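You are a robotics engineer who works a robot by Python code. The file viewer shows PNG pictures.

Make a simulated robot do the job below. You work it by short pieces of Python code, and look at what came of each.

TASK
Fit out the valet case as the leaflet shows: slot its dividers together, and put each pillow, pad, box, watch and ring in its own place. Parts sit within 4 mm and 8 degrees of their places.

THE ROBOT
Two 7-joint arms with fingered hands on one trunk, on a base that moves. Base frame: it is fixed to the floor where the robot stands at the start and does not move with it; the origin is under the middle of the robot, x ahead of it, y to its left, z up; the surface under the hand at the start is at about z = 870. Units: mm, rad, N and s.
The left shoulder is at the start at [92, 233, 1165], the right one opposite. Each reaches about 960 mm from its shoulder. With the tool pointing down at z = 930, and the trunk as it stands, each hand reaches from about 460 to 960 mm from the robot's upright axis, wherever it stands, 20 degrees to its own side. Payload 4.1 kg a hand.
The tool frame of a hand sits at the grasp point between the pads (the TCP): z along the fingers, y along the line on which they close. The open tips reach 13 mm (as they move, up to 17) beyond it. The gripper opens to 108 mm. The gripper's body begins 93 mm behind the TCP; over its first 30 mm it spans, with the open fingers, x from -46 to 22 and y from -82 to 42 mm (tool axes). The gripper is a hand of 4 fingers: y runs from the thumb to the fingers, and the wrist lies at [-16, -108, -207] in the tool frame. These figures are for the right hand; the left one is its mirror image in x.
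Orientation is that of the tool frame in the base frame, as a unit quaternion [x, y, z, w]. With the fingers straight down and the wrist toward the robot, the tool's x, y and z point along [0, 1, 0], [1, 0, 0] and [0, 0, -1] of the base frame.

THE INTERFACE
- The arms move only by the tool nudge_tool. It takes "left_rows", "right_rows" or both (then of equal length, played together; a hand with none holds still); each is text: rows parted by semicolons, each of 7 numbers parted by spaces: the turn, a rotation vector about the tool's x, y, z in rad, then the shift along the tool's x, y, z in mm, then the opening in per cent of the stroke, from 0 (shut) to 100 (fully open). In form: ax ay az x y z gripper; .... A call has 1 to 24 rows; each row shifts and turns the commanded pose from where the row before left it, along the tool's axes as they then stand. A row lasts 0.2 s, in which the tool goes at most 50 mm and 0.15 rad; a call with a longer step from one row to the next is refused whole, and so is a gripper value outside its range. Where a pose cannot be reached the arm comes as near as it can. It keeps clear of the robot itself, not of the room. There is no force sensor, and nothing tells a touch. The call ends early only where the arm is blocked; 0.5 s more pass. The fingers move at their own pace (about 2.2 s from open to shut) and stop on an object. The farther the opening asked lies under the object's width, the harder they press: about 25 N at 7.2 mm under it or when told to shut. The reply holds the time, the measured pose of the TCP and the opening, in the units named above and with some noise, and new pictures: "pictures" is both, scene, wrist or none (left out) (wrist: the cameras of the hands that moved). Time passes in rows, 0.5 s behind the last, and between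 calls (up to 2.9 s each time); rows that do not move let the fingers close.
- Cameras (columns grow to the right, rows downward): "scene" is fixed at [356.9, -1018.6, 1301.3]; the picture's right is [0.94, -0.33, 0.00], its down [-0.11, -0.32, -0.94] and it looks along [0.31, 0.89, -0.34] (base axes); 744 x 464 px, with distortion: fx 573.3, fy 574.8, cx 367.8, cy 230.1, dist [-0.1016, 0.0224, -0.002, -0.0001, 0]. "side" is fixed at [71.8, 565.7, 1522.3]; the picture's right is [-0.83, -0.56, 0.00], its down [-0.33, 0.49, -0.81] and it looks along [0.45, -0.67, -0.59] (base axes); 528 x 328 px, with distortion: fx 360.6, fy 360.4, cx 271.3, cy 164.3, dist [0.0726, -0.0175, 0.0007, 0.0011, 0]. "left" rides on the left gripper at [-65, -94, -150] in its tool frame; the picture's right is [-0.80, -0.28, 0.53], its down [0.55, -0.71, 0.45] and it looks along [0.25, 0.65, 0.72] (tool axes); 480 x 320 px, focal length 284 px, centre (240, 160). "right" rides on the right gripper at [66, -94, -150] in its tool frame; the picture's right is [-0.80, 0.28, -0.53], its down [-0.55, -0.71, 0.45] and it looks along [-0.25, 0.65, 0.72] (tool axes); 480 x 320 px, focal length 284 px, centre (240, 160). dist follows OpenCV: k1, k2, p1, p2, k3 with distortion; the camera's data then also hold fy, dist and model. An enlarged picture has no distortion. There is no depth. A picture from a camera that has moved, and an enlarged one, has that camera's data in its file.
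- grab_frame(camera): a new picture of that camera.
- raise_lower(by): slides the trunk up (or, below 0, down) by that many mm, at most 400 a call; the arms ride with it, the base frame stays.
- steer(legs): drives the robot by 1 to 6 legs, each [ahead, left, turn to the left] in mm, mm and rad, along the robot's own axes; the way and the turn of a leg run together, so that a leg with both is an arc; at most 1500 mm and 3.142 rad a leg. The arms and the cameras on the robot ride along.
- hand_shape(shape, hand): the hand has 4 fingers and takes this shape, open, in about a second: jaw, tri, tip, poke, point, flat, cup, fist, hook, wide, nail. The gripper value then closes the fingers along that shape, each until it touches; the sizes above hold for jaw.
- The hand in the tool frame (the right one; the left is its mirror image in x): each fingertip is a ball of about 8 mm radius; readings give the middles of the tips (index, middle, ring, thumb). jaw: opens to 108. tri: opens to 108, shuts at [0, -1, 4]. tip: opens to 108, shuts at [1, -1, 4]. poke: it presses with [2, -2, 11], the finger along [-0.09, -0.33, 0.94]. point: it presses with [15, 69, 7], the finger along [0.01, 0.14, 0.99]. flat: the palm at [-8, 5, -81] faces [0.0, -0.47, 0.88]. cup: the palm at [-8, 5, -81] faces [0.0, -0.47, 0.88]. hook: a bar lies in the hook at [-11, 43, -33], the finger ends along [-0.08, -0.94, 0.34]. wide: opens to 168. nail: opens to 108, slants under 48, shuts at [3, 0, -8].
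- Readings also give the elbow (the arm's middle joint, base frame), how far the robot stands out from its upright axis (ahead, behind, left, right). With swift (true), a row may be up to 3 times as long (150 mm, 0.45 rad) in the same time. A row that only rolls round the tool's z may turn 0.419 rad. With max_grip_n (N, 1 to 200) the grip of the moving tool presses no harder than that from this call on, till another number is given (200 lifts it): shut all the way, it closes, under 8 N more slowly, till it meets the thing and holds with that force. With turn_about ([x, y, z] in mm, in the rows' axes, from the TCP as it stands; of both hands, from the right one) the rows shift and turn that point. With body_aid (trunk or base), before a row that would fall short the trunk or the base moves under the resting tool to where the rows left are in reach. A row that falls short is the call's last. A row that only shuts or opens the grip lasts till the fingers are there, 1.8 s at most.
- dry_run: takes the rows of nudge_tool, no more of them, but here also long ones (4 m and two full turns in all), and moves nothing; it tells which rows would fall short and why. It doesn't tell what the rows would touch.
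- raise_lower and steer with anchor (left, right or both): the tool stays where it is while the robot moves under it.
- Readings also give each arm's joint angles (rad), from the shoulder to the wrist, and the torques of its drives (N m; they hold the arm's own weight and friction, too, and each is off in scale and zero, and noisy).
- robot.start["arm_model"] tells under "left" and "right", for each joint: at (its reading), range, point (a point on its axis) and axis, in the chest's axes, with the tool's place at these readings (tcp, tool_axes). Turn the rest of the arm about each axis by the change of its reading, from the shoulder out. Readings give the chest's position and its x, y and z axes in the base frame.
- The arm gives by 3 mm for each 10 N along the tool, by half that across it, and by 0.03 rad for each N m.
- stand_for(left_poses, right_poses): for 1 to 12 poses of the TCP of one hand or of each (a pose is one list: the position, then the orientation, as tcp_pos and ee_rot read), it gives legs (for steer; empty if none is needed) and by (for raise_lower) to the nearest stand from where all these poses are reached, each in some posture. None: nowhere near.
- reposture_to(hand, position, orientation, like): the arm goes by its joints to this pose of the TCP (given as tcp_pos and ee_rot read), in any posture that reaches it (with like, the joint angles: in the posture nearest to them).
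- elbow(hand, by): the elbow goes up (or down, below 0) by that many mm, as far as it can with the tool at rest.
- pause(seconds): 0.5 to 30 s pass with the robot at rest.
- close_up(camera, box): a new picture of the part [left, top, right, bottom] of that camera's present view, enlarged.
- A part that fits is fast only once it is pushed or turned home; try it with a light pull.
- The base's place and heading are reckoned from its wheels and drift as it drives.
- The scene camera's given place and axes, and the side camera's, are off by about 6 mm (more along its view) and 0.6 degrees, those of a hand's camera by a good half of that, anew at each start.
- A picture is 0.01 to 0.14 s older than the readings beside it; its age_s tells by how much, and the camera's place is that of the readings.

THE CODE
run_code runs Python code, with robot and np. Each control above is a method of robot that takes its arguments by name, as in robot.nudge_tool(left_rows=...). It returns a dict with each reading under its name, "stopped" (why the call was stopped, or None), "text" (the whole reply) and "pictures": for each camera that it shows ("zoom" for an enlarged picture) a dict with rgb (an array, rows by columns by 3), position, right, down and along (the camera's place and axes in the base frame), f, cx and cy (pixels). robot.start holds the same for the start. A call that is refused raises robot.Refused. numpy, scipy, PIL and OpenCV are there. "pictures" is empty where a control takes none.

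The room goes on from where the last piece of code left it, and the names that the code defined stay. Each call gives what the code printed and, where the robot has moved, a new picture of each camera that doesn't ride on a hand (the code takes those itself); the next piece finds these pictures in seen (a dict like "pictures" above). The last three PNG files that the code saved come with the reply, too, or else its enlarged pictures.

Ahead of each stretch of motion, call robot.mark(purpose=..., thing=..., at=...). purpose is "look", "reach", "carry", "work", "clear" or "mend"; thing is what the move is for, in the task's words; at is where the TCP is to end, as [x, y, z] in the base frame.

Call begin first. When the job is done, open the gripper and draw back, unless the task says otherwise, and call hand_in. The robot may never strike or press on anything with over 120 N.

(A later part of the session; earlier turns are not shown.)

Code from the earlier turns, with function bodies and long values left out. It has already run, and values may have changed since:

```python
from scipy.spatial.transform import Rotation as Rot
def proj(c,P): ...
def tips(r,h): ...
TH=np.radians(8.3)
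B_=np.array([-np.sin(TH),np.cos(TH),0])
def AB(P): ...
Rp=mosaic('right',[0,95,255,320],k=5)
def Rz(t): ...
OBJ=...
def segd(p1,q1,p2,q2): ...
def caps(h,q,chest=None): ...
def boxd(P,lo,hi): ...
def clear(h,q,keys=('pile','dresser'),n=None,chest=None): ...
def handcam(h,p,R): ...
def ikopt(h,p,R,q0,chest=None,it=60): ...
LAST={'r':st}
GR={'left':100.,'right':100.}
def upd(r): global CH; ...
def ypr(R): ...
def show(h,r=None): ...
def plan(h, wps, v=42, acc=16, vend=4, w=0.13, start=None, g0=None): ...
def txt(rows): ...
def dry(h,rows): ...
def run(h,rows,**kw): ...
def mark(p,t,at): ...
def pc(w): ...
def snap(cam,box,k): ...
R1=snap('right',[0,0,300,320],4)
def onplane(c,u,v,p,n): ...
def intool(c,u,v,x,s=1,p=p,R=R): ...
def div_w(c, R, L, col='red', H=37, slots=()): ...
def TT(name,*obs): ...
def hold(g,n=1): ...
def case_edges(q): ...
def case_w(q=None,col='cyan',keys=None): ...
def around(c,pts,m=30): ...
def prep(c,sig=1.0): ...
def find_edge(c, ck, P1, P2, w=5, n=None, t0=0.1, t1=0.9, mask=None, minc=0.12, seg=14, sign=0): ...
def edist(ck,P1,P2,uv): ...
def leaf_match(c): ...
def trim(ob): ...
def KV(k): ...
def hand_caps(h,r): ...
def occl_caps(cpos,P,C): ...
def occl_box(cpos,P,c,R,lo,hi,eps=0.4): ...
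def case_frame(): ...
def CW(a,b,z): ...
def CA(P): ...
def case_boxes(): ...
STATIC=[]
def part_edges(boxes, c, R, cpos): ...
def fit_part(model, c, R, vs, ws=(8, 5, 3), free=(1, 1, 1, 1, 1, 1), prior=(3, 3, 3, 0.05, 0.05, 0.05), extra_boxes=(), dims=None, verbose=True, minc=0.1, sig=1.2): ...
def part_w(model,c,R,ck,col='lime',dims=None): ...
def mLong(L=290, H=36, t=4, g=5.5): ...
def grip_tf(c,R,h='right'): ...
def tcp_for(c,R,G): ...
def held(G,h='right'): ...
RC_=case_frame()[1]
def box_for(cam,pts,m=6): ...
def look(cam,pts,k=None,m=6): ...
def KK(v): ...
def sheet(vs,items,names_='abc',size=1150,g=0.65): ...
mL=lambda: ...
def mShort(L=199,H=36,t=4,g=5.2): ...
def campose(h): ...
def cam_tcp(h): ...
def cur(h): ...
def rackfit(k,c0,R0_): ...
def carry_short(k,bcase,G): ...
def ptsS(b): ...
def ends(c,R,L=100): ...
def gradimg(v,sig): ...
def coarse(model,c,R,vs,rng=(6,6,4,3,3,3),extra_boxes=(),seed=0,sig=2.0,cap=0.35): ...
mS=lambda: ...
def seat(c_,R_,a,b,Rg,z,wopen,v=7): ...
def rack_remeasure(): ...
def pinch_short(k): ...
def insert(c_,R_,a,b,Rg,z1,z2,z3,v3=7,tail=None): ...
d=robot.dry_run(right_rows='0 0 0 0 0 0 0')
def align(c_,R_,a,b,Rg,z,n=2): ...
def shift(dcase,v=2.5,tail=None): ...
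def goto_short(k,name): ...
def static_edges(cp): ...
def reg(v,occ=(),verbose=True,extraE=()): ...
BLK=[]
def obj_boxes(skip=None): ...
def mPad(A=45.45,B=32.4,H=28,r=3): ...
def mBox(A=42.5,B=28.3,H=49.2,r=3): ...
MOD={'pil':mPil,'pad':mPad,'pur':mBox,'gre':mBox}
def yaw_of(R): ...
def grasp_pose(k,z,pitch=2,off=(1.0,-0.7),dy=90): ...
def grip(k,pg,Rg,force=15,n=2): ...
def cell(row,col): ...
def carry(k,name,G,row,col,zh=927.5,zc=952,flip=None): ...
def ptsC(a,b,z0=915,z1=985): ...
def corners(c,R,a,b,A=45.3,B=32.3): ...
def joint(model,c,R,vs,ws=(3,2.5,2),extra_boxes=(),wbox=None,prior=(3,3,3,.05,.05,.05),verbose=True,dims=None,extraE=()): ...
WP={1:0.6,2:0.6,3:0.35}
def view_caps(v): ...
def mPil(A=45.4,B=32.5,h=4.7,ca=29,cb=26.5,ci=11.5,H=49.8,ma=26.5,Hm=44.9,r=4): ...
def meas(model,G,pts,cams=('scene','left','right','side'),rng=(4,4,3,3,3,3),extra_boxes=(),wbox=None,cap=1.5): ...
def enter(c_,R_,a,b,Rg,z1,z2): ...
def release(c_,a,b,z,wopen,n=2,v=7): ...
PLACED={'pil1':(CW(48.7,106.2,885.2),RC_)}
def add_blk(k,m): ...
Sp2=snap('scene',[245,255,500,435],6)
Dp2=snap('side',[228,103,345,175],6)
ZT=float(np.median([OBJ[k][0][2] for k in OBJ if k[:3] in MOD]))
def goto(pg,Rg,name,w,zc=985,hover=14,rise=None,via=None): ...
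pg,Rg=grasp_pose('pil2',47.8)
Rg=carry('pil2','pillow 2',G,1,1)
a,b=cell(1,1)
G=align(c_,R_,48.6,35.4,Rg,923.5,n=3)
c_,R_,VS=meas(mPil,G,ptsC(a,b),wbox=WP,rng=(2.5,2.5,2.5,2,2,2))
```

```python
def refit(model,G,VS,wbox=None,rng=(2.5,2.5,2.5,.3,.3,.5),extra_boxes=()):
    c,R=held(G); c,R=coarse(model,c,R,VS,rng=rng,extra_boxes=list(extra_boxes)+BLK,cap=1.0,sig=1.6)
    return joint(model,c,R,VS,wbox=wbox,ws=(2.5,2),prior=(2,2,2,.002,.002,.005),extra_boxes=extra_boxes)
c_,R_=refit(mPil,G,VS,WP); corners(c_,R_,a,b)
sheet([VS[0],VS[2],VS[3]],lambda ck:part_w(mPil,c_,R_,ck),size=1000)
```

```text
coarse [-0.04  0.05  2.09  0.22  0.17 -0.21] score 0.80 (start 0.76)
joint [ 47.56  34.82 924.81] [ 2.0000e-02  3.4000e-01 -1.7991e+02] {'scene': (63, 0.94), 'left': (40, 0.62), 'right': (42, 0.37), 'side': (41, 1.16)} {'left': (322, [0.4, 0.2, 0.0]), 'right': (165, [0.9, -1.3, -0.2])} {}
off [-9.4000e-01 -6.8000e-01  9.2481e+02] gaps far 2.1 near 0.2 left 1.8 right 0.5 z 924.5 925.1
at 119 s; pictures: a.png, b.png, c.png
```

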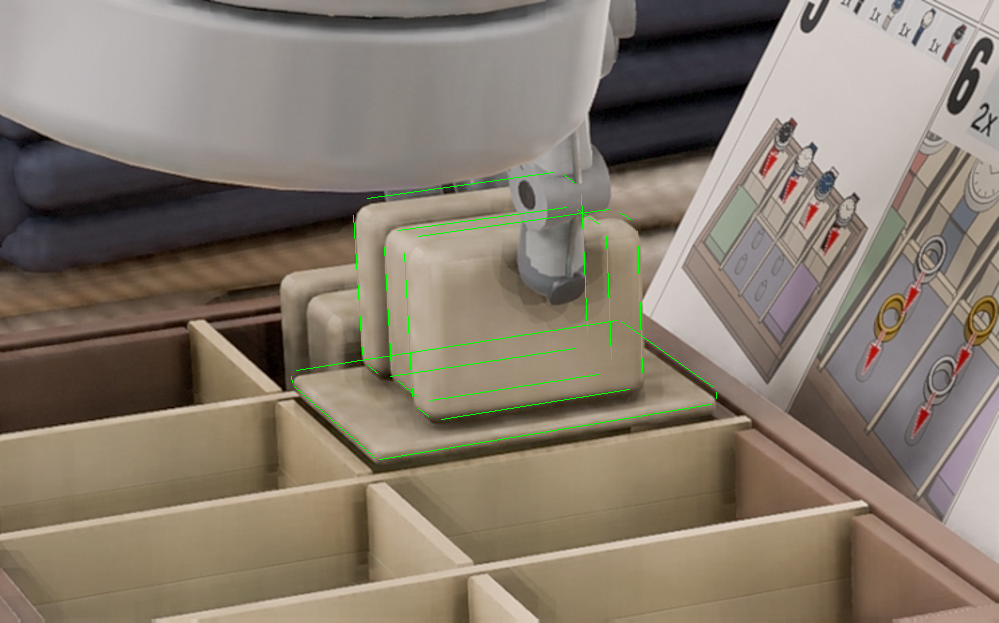

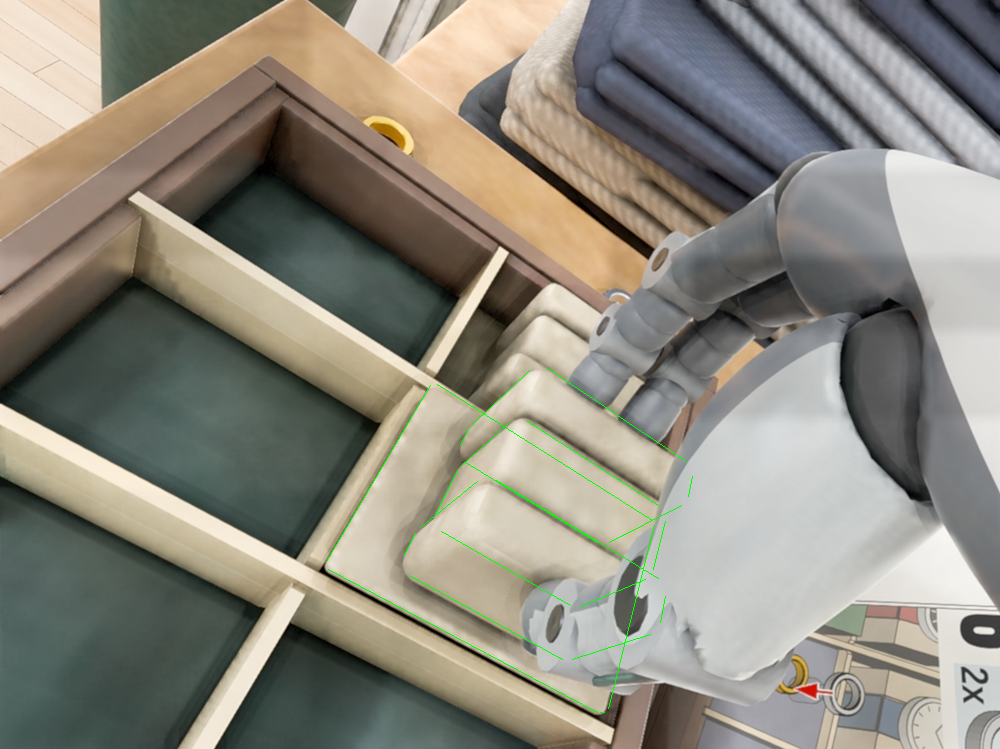

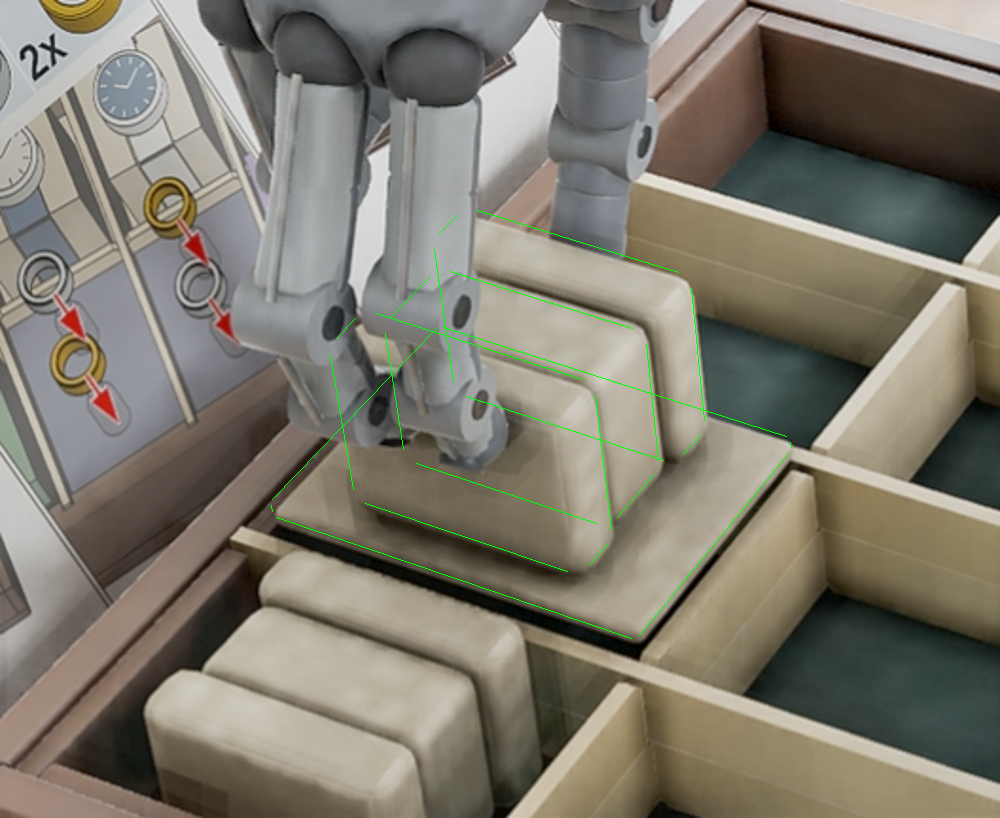

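```python
def quality(model,c,R,vs,extra_boxes=(),wbox=None):
    # mean outline strength, brighter inside than outside or the reverse, sampled densely on the visible edges
    M=model(); tot=[]; per={}
    for v in vs:
        ck=KK(v); cp=ck['position']; C=view_caps(v); g=gradimg(v,1.2); vals=[]
        B=[(c,R,b[0],b[1],0.4+0.45*b[2]) for b in M['boxes']]+[(*b,0.2) for b in list(case_boxes())+STATIC+BLK+list(extra_boxes)]
        for e in part_edges(M['boxes'],c,R,cp):
            L=np.linalg.norm(e[5]-e[4]); n=int(L/3)
            for t in (np.arange(n)+.5)/max(n,1):
                q=e[4]+(e[5]-e[4])*t; P=c+R@q
                if (M.get('skip') and M['skip'](q)) or occl_caps(cp,P,C) or any(occl_box(cp,P,*b) for b in B): continue
                m=proj(ck,P); d=proj(ck,P+R@(e[5]-e[4])/L)-m; d/=np.linalg.norm(d)
                if not(2<m[0]<g.shape[1]-3 and 2<m[1]<g.shape[0]-3): continue
                gg=g[int(round(m[1])),int(round(m[0]))]; vals.append(np.linalg.norm(-gg[:3]*d[1]+gg[3:]*d[0]))
        per[v['cam']]=round(float(np.mean(vals)),2) if vals else 0; tot+=vals
    return float(np.mean(tot)),per
c0,R0_=held(G); cands=[]
for dz,db in ((0,0),(0,0.8),(0.8,0.5),(2,0)):
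    c,R=joint(mPil,c0+[0,0,dz]+B_*db,R0_,VS,wbox=WP,ws=(2,1.5),prior=(2,2,2,.003,.003,.005)); q=quality(mPil,c,R,VS); print(q); cands.append((q[0],c,R))
_,c_,R_=max(cands,key=lambda t:t[0]); c_,R_=joint(mPil,c_,R_,VS,wbox=WP,ws=(1.5,),prior=(2,2,2,.003,.003,.005)); corners(c_,R_,a,b)
sheet([VS[0],VS[2],VS[3]],lambda ck:part_w(mPil,c_,R_,ck),size=900)
```

```text
joint [ 47.63  34.5  922.85] [-2.0000e-01 -1.5000e-01 -1.7977e+02] {'scene': (45, 0.62), 'left': (41, 0.25), 'right': (65, 0.32), 'side': (48, 0.45)} {'left': (317, [0.5, 0.5, 0.1]), 'right': (165, [1.1, -0.8, 0.1])} {}
(1.7681112469772908, {'scene': 1.31, 'left': 1.76, 'right': 2.07, 'side': 2.01})
joint [ 47.61  34.48 922.99] [-3.0000e-02 -1.0000e-01 -1.7978e+02] {'scene': (52, 0.75), 'left': (40, 0.25), 'right': (59, 0.23), 'side': (49, 0.55)} {'left': (313, [0.6, 0.4, 0.1]), 'right': (166, [1.1, -0.8, 0.1])} {}
(1.7602593487720841, {'scene': 1.28, 'left': 1.78, 'right': 2.08, 'side': 1.98})
joint [ 47.52  34.24 923.22] [   0.9    -0.23 -179.91] {'scene': (58, 0.71), 'left': (41, 0.28), 'right': (65, 0.53), 'side': (48, 0.58)} {'left': (317, [0.6, 0.5, 0.1]), 'right': (166, [1.0, -0.4, 0.3])} {}
(1.712662610797596, {'scene': 1.26, 'left': 1.76, 'right': 2.02, 'side': 1.91})
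joint [ 47.61  34.92 924.3 ] [  -0.31    0.35 -179.88] {'scene': (57, 1.04), 'left': (41, 0.42), 'right': (42, 0.55), 'side': (39, 1.09)} {'left': (321, [0.3, 0.4, 0.1]), 'right': (166, [1.0, -0.6, 0.2])} {}
(1.3591430981095562, {'scene': 1.08, 'left': 1.82, 'right': 1.15, 'side': 1.51})
joint [ 47.63  34.5  922.87] [-1.9000e-01 -1.4000e-01 -1.7977e+02] {'scene': (46, 0.66), 'left': (41, 0.26), 'right': (66, 0.34), 'side': (48, 0.47)} {'left': (317, [0.5, 0.5, 0.1]), 'right': (166, [1.1, -0.9, 0.1])} {}
off [-8.7000e-01 -1.0000e+00  9.2287e+02] gaps far 1.9 near 0.2 left 2.0 right 0.0 z 922.7 923.1
at 119 s; pictures: a.png, b.png, c.png
```

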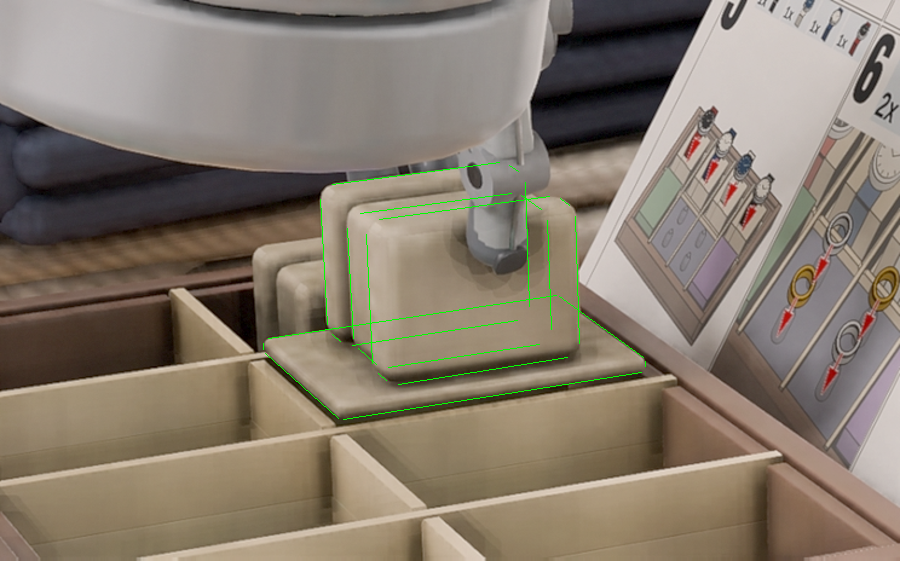

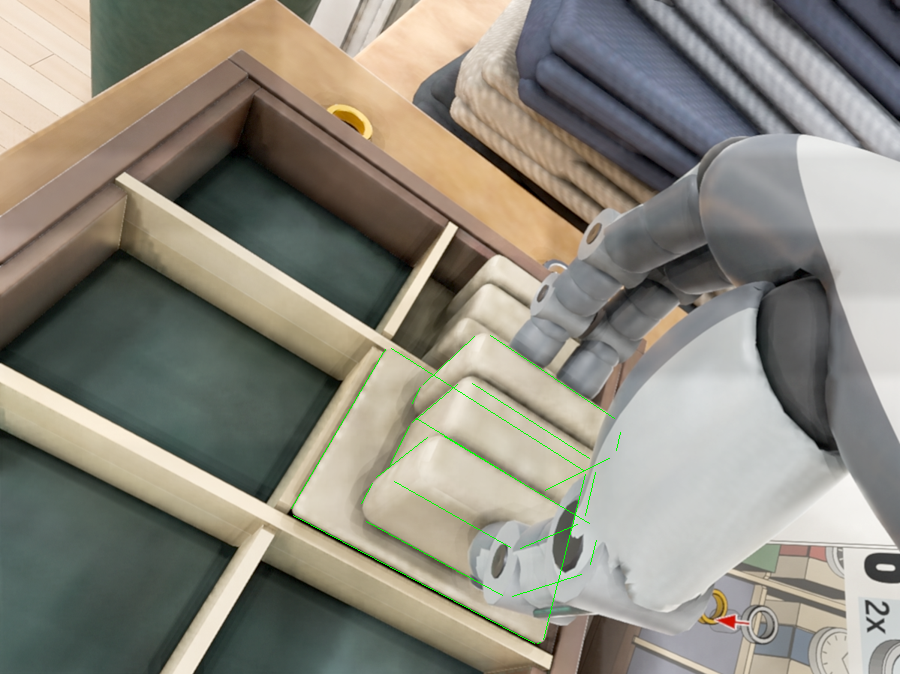

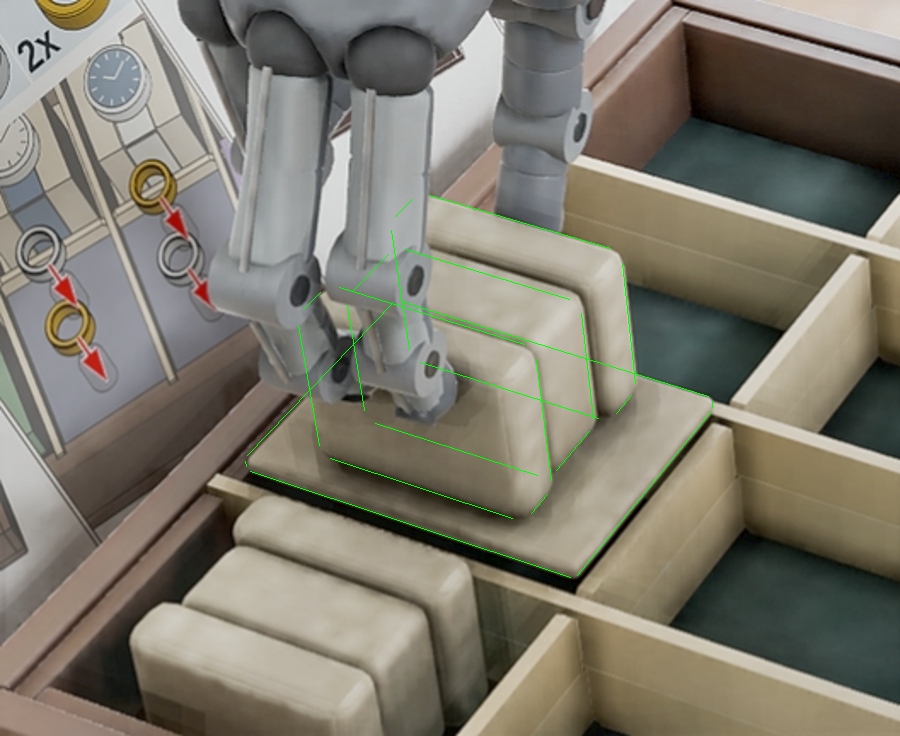

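```python
import inspect
print(CA(c_), cur('right'), PLACED, OBJ.keys())
```

```text
[ 47.62810909  34.50243173 922.87107695] (array([571.54939279,  99.15798106, 971.60575479]), array([[-9.87162937e-01, -1.59631641e-01, -5.20338136e-03],
       [-1.59716392e-01,  9.86659362e-01,  3.15274039e-02],
       [ 1.01193701e-04,  3.19537499e-02, -9.99489343e-01]])) {'pil1': (array([561.82332639, 169.91276732, 885.2       ]), array([[ 0.9877406 , -0.15610412,  0.        ],
       [ 0.15610412,  0.9877406 ,  0.        ],
       [ 0.        ,  0.        ,  1.        ]]))} dict_keys(['pil3', 'pil4', 'pad1', 'pad2', 'purple', 'green', 'wB', 'wK', 'wR', 'wW', 'ringS1', 'ringG1'])
at 119 s; pictures: none, as the robot has not moved
```

```python
print(np.degrees(Rot.from_matrix(RC_.T@Rg).as_euler('xyz')), np.degrees(Rot.from_matrix(RC_.T@R_).as_euler('xyz')))
p0=cur('right')[0]
mark('carry','pillow',p0+RC_@np.array([1,0.9,-36]))
G=enter(c_,R_,48.6,35.4,Rg,922.3,913.5)
c,R=held(G); print(CA(c))
VS=[look('scene',ptsC(48.5,35.5,905,975)),look('left',[CW(a,b,z) for a in(-112,112) for b in(-160,160) for z in(905,960)]),snap('right',[0,20,400,320],3),look('side',ptsC(48.5,35.5,905,975))]
c_,R_=joint(mPil,c,R,VS,ws=(2.5,2),wbox=WP,prior=(1.5,1.5,1.5,.01,.01,.01)); print(quality(mPil,c_,R_,VS))
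sheet(VS[:3],lambda ck:part_w(mPil,c_,R_,ck))
```

```text
[  0.   0. 180.] [-1.86074396e-01 -1.38647047e-01 -1.79770057e+02]
right t 119.9 ab [580.8  15.8 962.8] ypr [90.31  1.48 -0.23] w 47.7 q [ 1.3   0.55 -1.16  1.76  1.62 -1.01 -0.35] elb [ 461. -324. 1159.] stop None
[ 48.6873188   34.74125803 913.89947406]
joint [ 48.19  34.83 914.27] [2.6000e-01 3.0000e-02 1.7985e+02] {'scene': (41, 0.46), 'left': (23, 0.58), 'right': (33, 0.48), 'side': (29, 0.92)} {'left': (299, [1.2, 6.6, 2.0]), 'right': (166, [-0.1, -0.7, -0.3])} {}
(1.3491144646881905, {'scene': 1.19, 'left': 1.38, 'right': 1.17, 'side': 1.68})
at 120 s; pictures: scene, side, a.png, b.png, c.png
```

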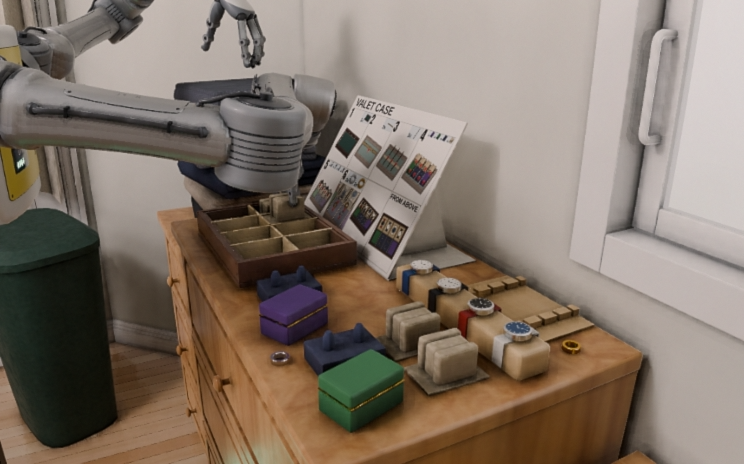

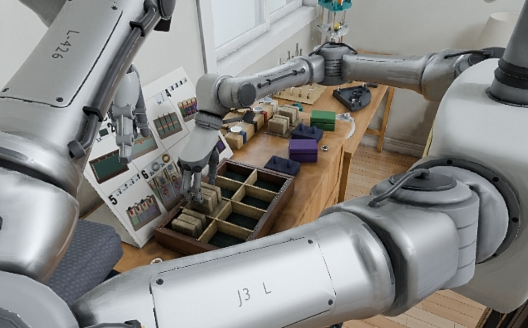

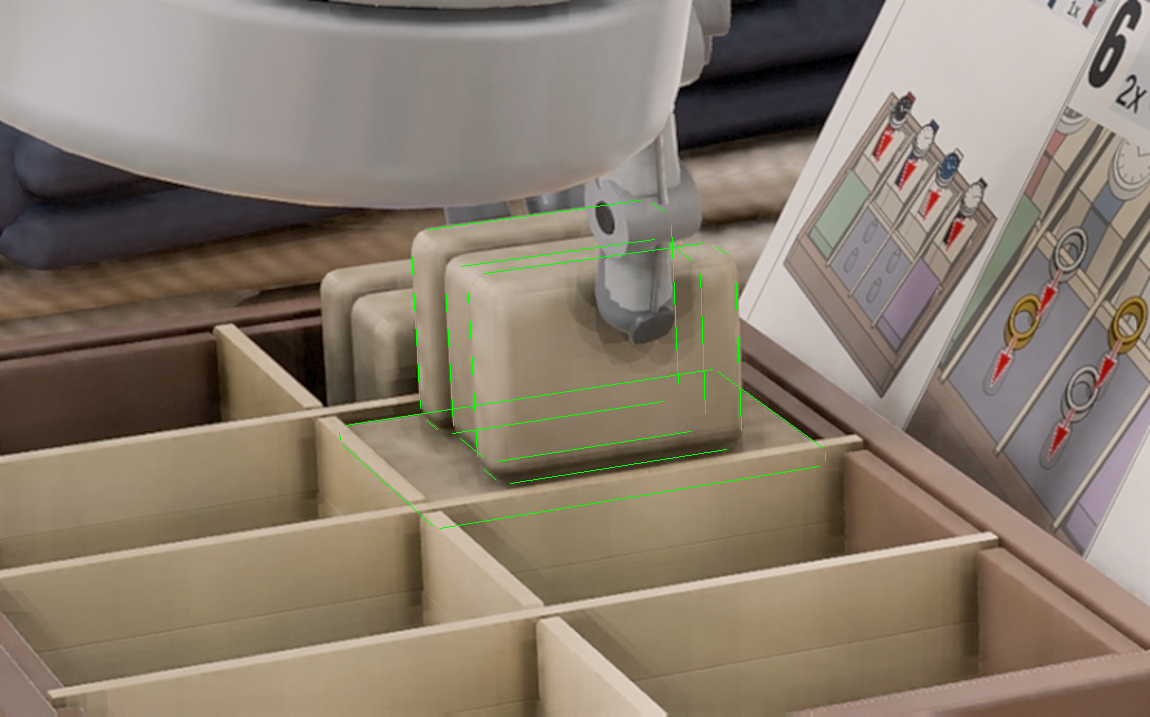

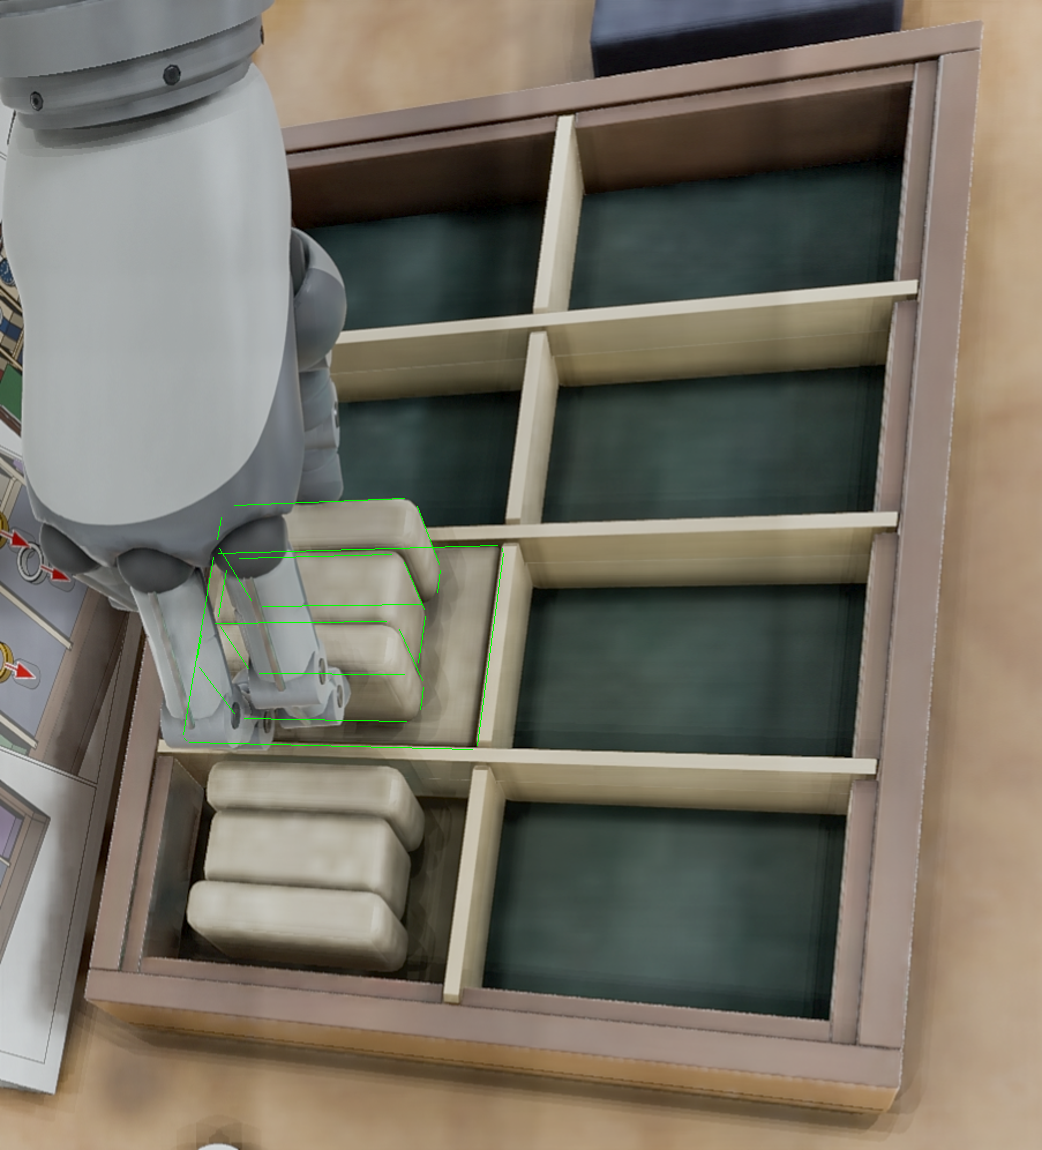

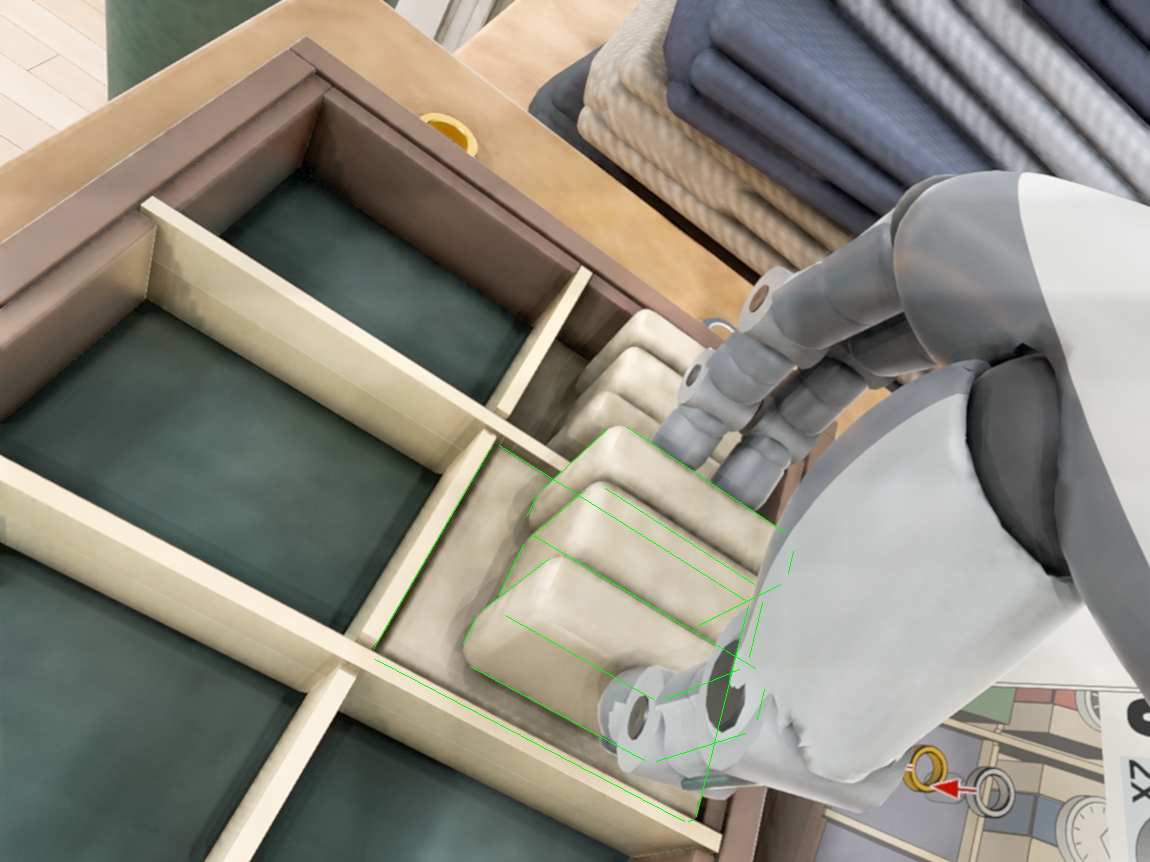

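```python
print([CA(t).round(1) for t in tips('right')] if callable(tips) else None)
d=np.array([48.5,35.2,887.3])-CA(c_); print(d)
shift([d],v=7,tail=hold(GR['right'],1))
c,R=held(grip_tf(c_,R_)) 
print([CA(t).round(1) for t in tips('right')])
VS=[look('scene',ptsC(48.5,35.5,905,975)),look('left',[CW(a,b,z) for a in(0,112) for b in(-20,160) for z in(905,960)]),look('side',ptsC(48.5,70,905,975))]
c=CW(48.5,35.2,887.3)
sheet(VS,lambda ck:part_w(mPil,c,Rg,ck),size=900)
```

```text
Traceback (most recent call last):
  File "code88", line 1, in <module>
    print([CA(t).round(1) for t in tips('right')] if callable(tips) else None)
                                   ~~~~^^^^^^^^^
TypeError: tips() missing 1 required positional argument: 'h'
at 120 s; pictures: none, as the robot has not moved
```

```python
G=grip_tf(c_,R_)
d=np.array([48.5,35.2,887.3])-CA(c_); print(d)
shift([d],v=7,tail=hold(GR['right'],1))
c,R=held(G); print(CA(c)); print(LAST['r']['right_fingertips'])
VS=[look('scene',ptsC(48.5,35.5,905,975)),look('left',[CW(a,b,z) for a in(0,112) for b in(-20,160) for z in(905,960)]),look('side',ptsC(48.5,70,905,975))]
sheet(VS,lambda ck:part_w(mPil,c,R,ck),size=900)
```

```text
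[  0.31433617   0.37053    -26.96704581]
right t 121.6 ab [580.5  15.6 935.4] ypr [90.42  1.6  -0.12] w 46.4 q [ 1.26  0.54 -1.19  1.74  1.59 -0.97 -0.38] elb [ 459. -323. 1150.] stop None
[ 48.45784185  35.16265425 887.72116854]
[[11.1, 30.7, 4.4], [-9.2, 31.6, 4.8], [-26.5, -3.2, -71.5], [-3.2, -33.0, 3.0]]
at 122 s; pictures: scene, side, a.png, b.png, c.png
```

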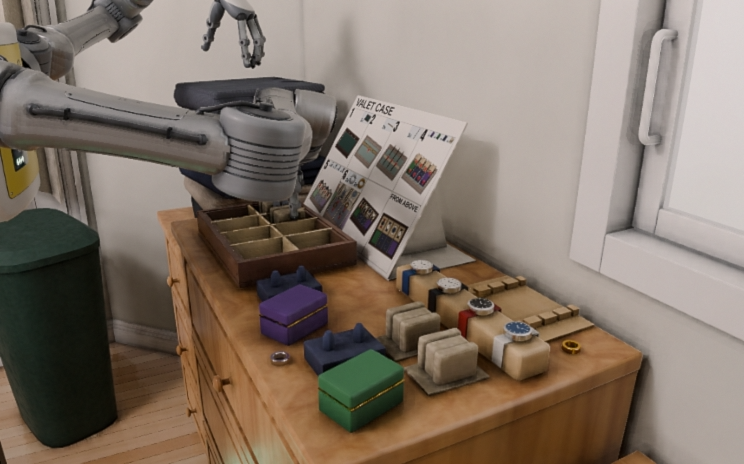

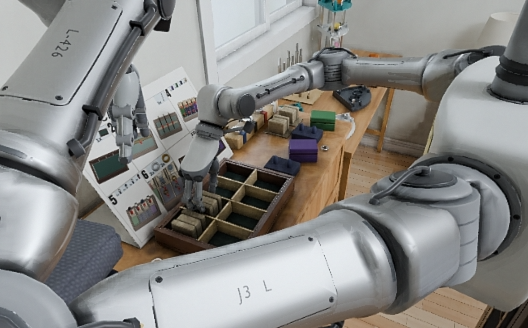

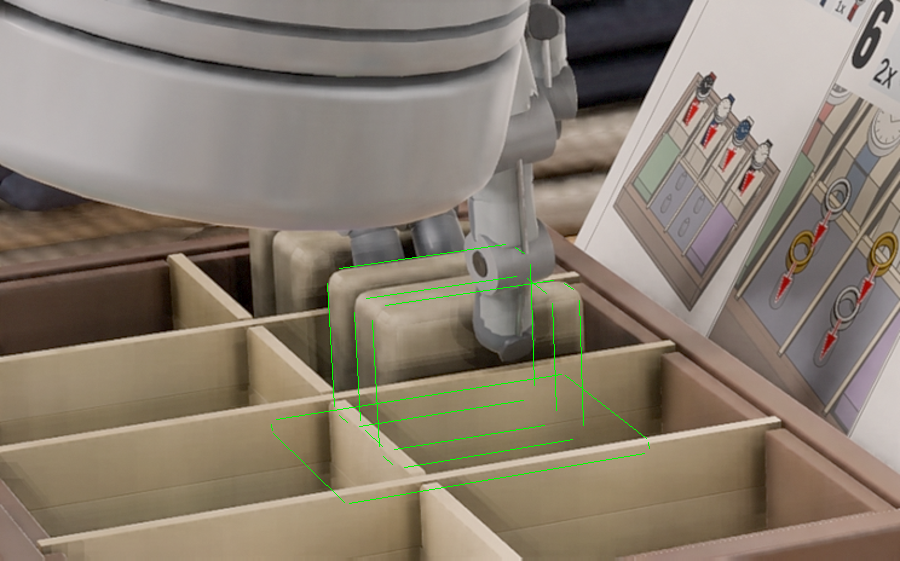

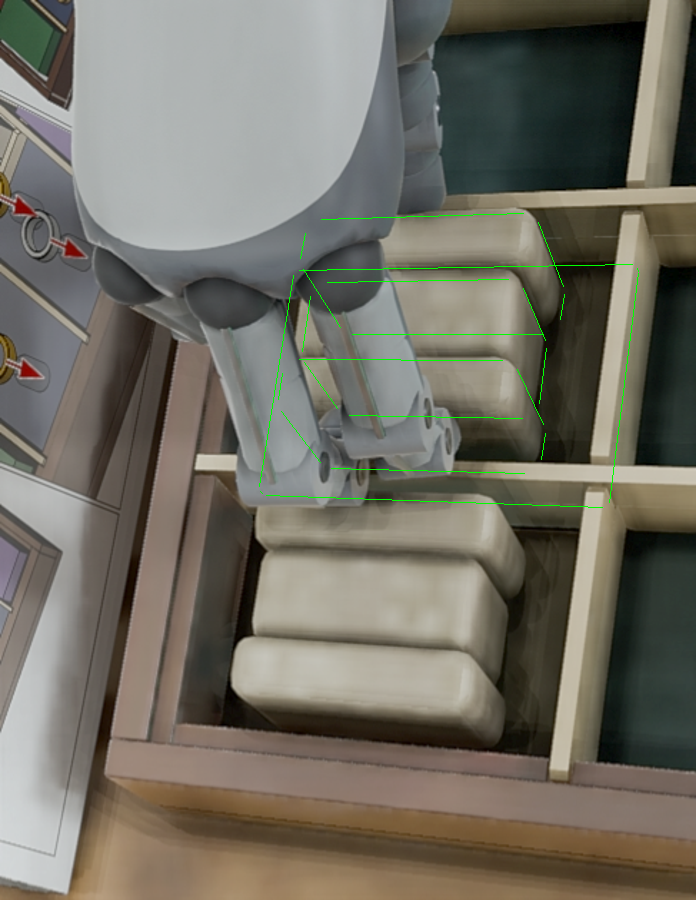

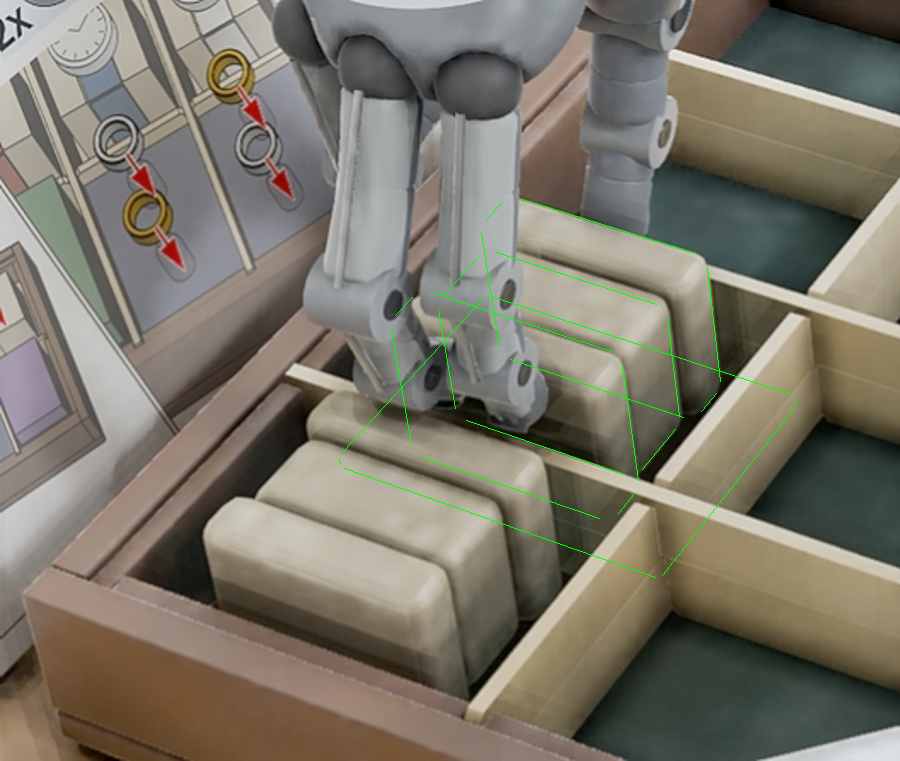

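```python
p,R=cur('right'); mark('clear','pillow',p+[0,0,45])
row=np.r_[0,0,0,R.T@(RC_@np.array([0,-0.6,-0.8])),pc(54)]
run('right',np.vstack([row,hold(pc(54),1)]))
print(LAST['r']['right_fingertips'])
c,R=CW(48.5,35.5,885.2),Rg
VS=[look('scene',ptsC(48.5,35.5,905,975)),look('left',[CW(a,b,z) for a in(0,112) for b in(-20,160) for z in(905,960)]),look('side',ptsC(48.5,70,905,975))]
sheet(VS,lambda ck:part_w(mPil,c,R,ck),size=900)
```

```text
right t 122.6 ab [581.2  15.8 934.4] ypr [90.31  1.71 -0.13] w 52.7 q [ 1.26  0.54 -1.19  1.74  1.59 -0.97 -0.38] elb [ 455. -327. 1148.] stop None
[[11.1, 33.7, 5.1], [-8.9, 31.7, 3.9], [-26.5, -3.2, -71.5], [-5.1, -37.5, 3.1]]
at 123 s; pictures: scene, side, a.png, b.png, c.png
```

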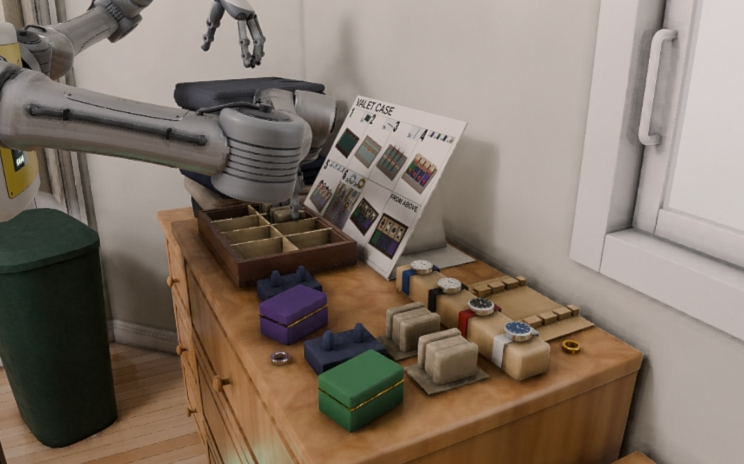

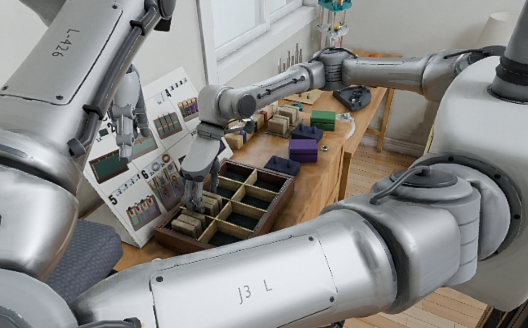

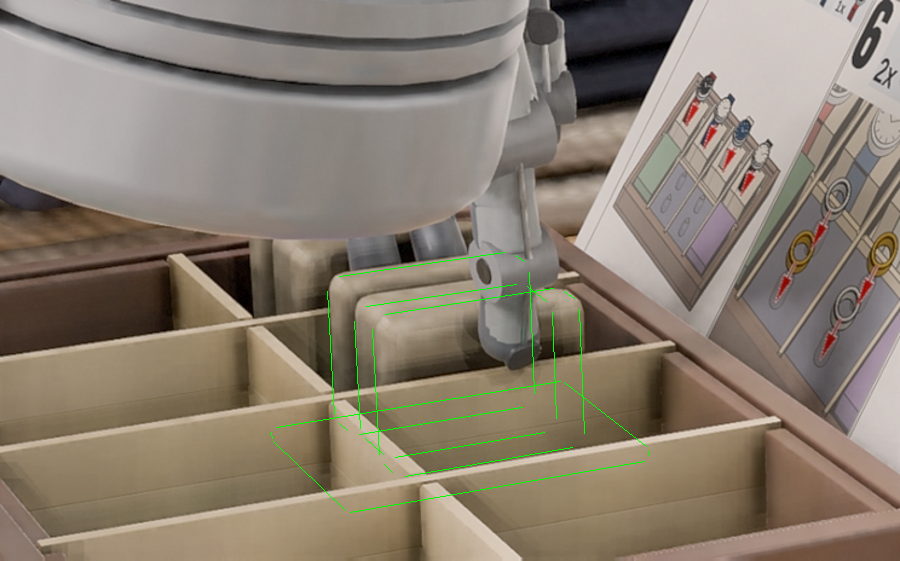

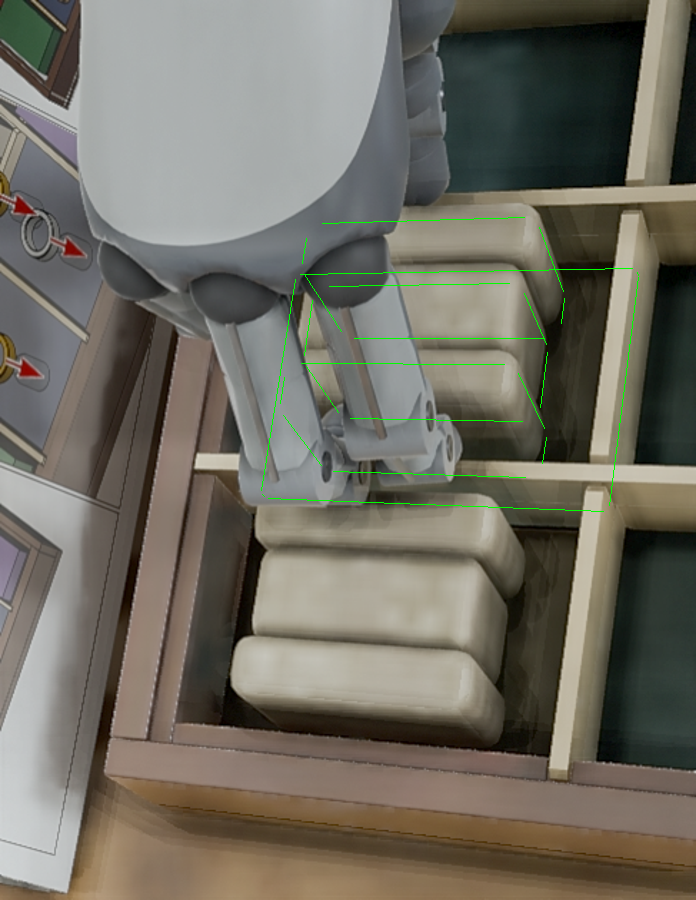

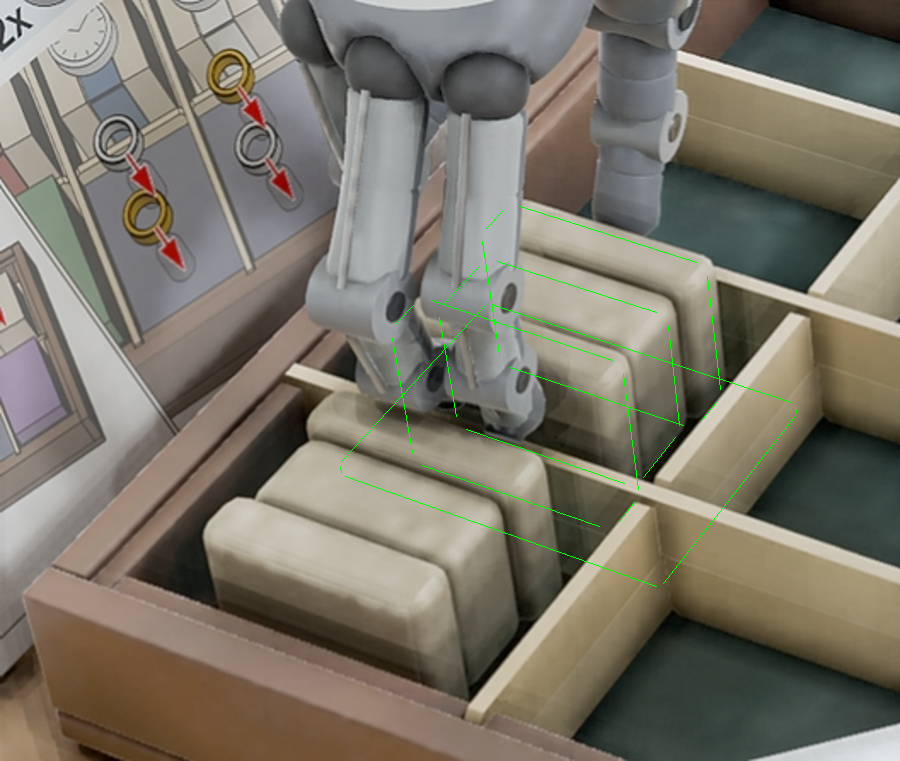

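```python
PLACED['pil2']=(CW(48.5,35.5,885.2),RC_.copy()); add_blk('pil2',mPil)
def goto(pg,Rg,name,w,zc=985,hover=14,via=None,slow=10):
    p,R=cur('right'); wps=[dict(p=p+[0,0,slow],r=0,v=6),dict(p=np.array([p[0],p[1],zc]),r=25,v=25)]
    if via is not None: wps+=via
    wps+=[dict(p=np.array([pg[0],pg[1],max(zc-10,pg[2]+hover+25)]),R=Rg,r=30,g=pc(w)),dict(p=pg+[0,0,hover],v=16)]
    rows,PPp,_=plan('right',wps,v=44,w=0.14); d=dry('right',rows)['text']; print(len(rows),d[:22])
    if not d.startswith('every'): print(d); return False
    k=int(np.argmax(PPp[1:,2]>zc-25))+1
    mark('reach',name,pg); run('right',rows); e=AB(cur('right')[0]-pg-[0,0,hover]); print('err',e.round(1)); return np.abs(e).max()<4
pg,Rg=grasp_pose('pil3',48.6); print(AB(pg),ypr(Rg))
ok=goto(pg,Rg,'pillow',62)
c,Ro=OBJ['pil3']; pp=[c+Ro@np.array([x,y,z]) for x in(-52,52) for y in(-60,60) for z in(0,85)]
V=[look('scene',pp),look('right',pp),look('left',[CW(a,b,z) for a in(0,112) for b in(-20,160) for z in(905,960)])]
sheet(V,lambda ck:part_w(mPil,c,Ro,ck)+part_w(mPil,*PLACED['pil2'],ck)+part_w(mPil,*PLACED['pil1'],ck),size=900)
```

```text
[ 593.42099045 -450.40812678  920.72659135] [ 9.00712929e+01  2.00000000e+00 -1.29777487e-17]
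18 every row is in reach

right t 127.4 ab [ 596.4 -450.4  937. ] ypr [9.007e+01 1.850e+00 9.000e-02] w 62.1 q [ 1.03  1.09 -0.9   1.31  2.08 -1.45 -1.36] elb [ 343. -519. 1175.] stop None
err [ 2.8 -0.1  1.6]
at 127 s; pictures: scene, side, a.png, b.png, c.png
```

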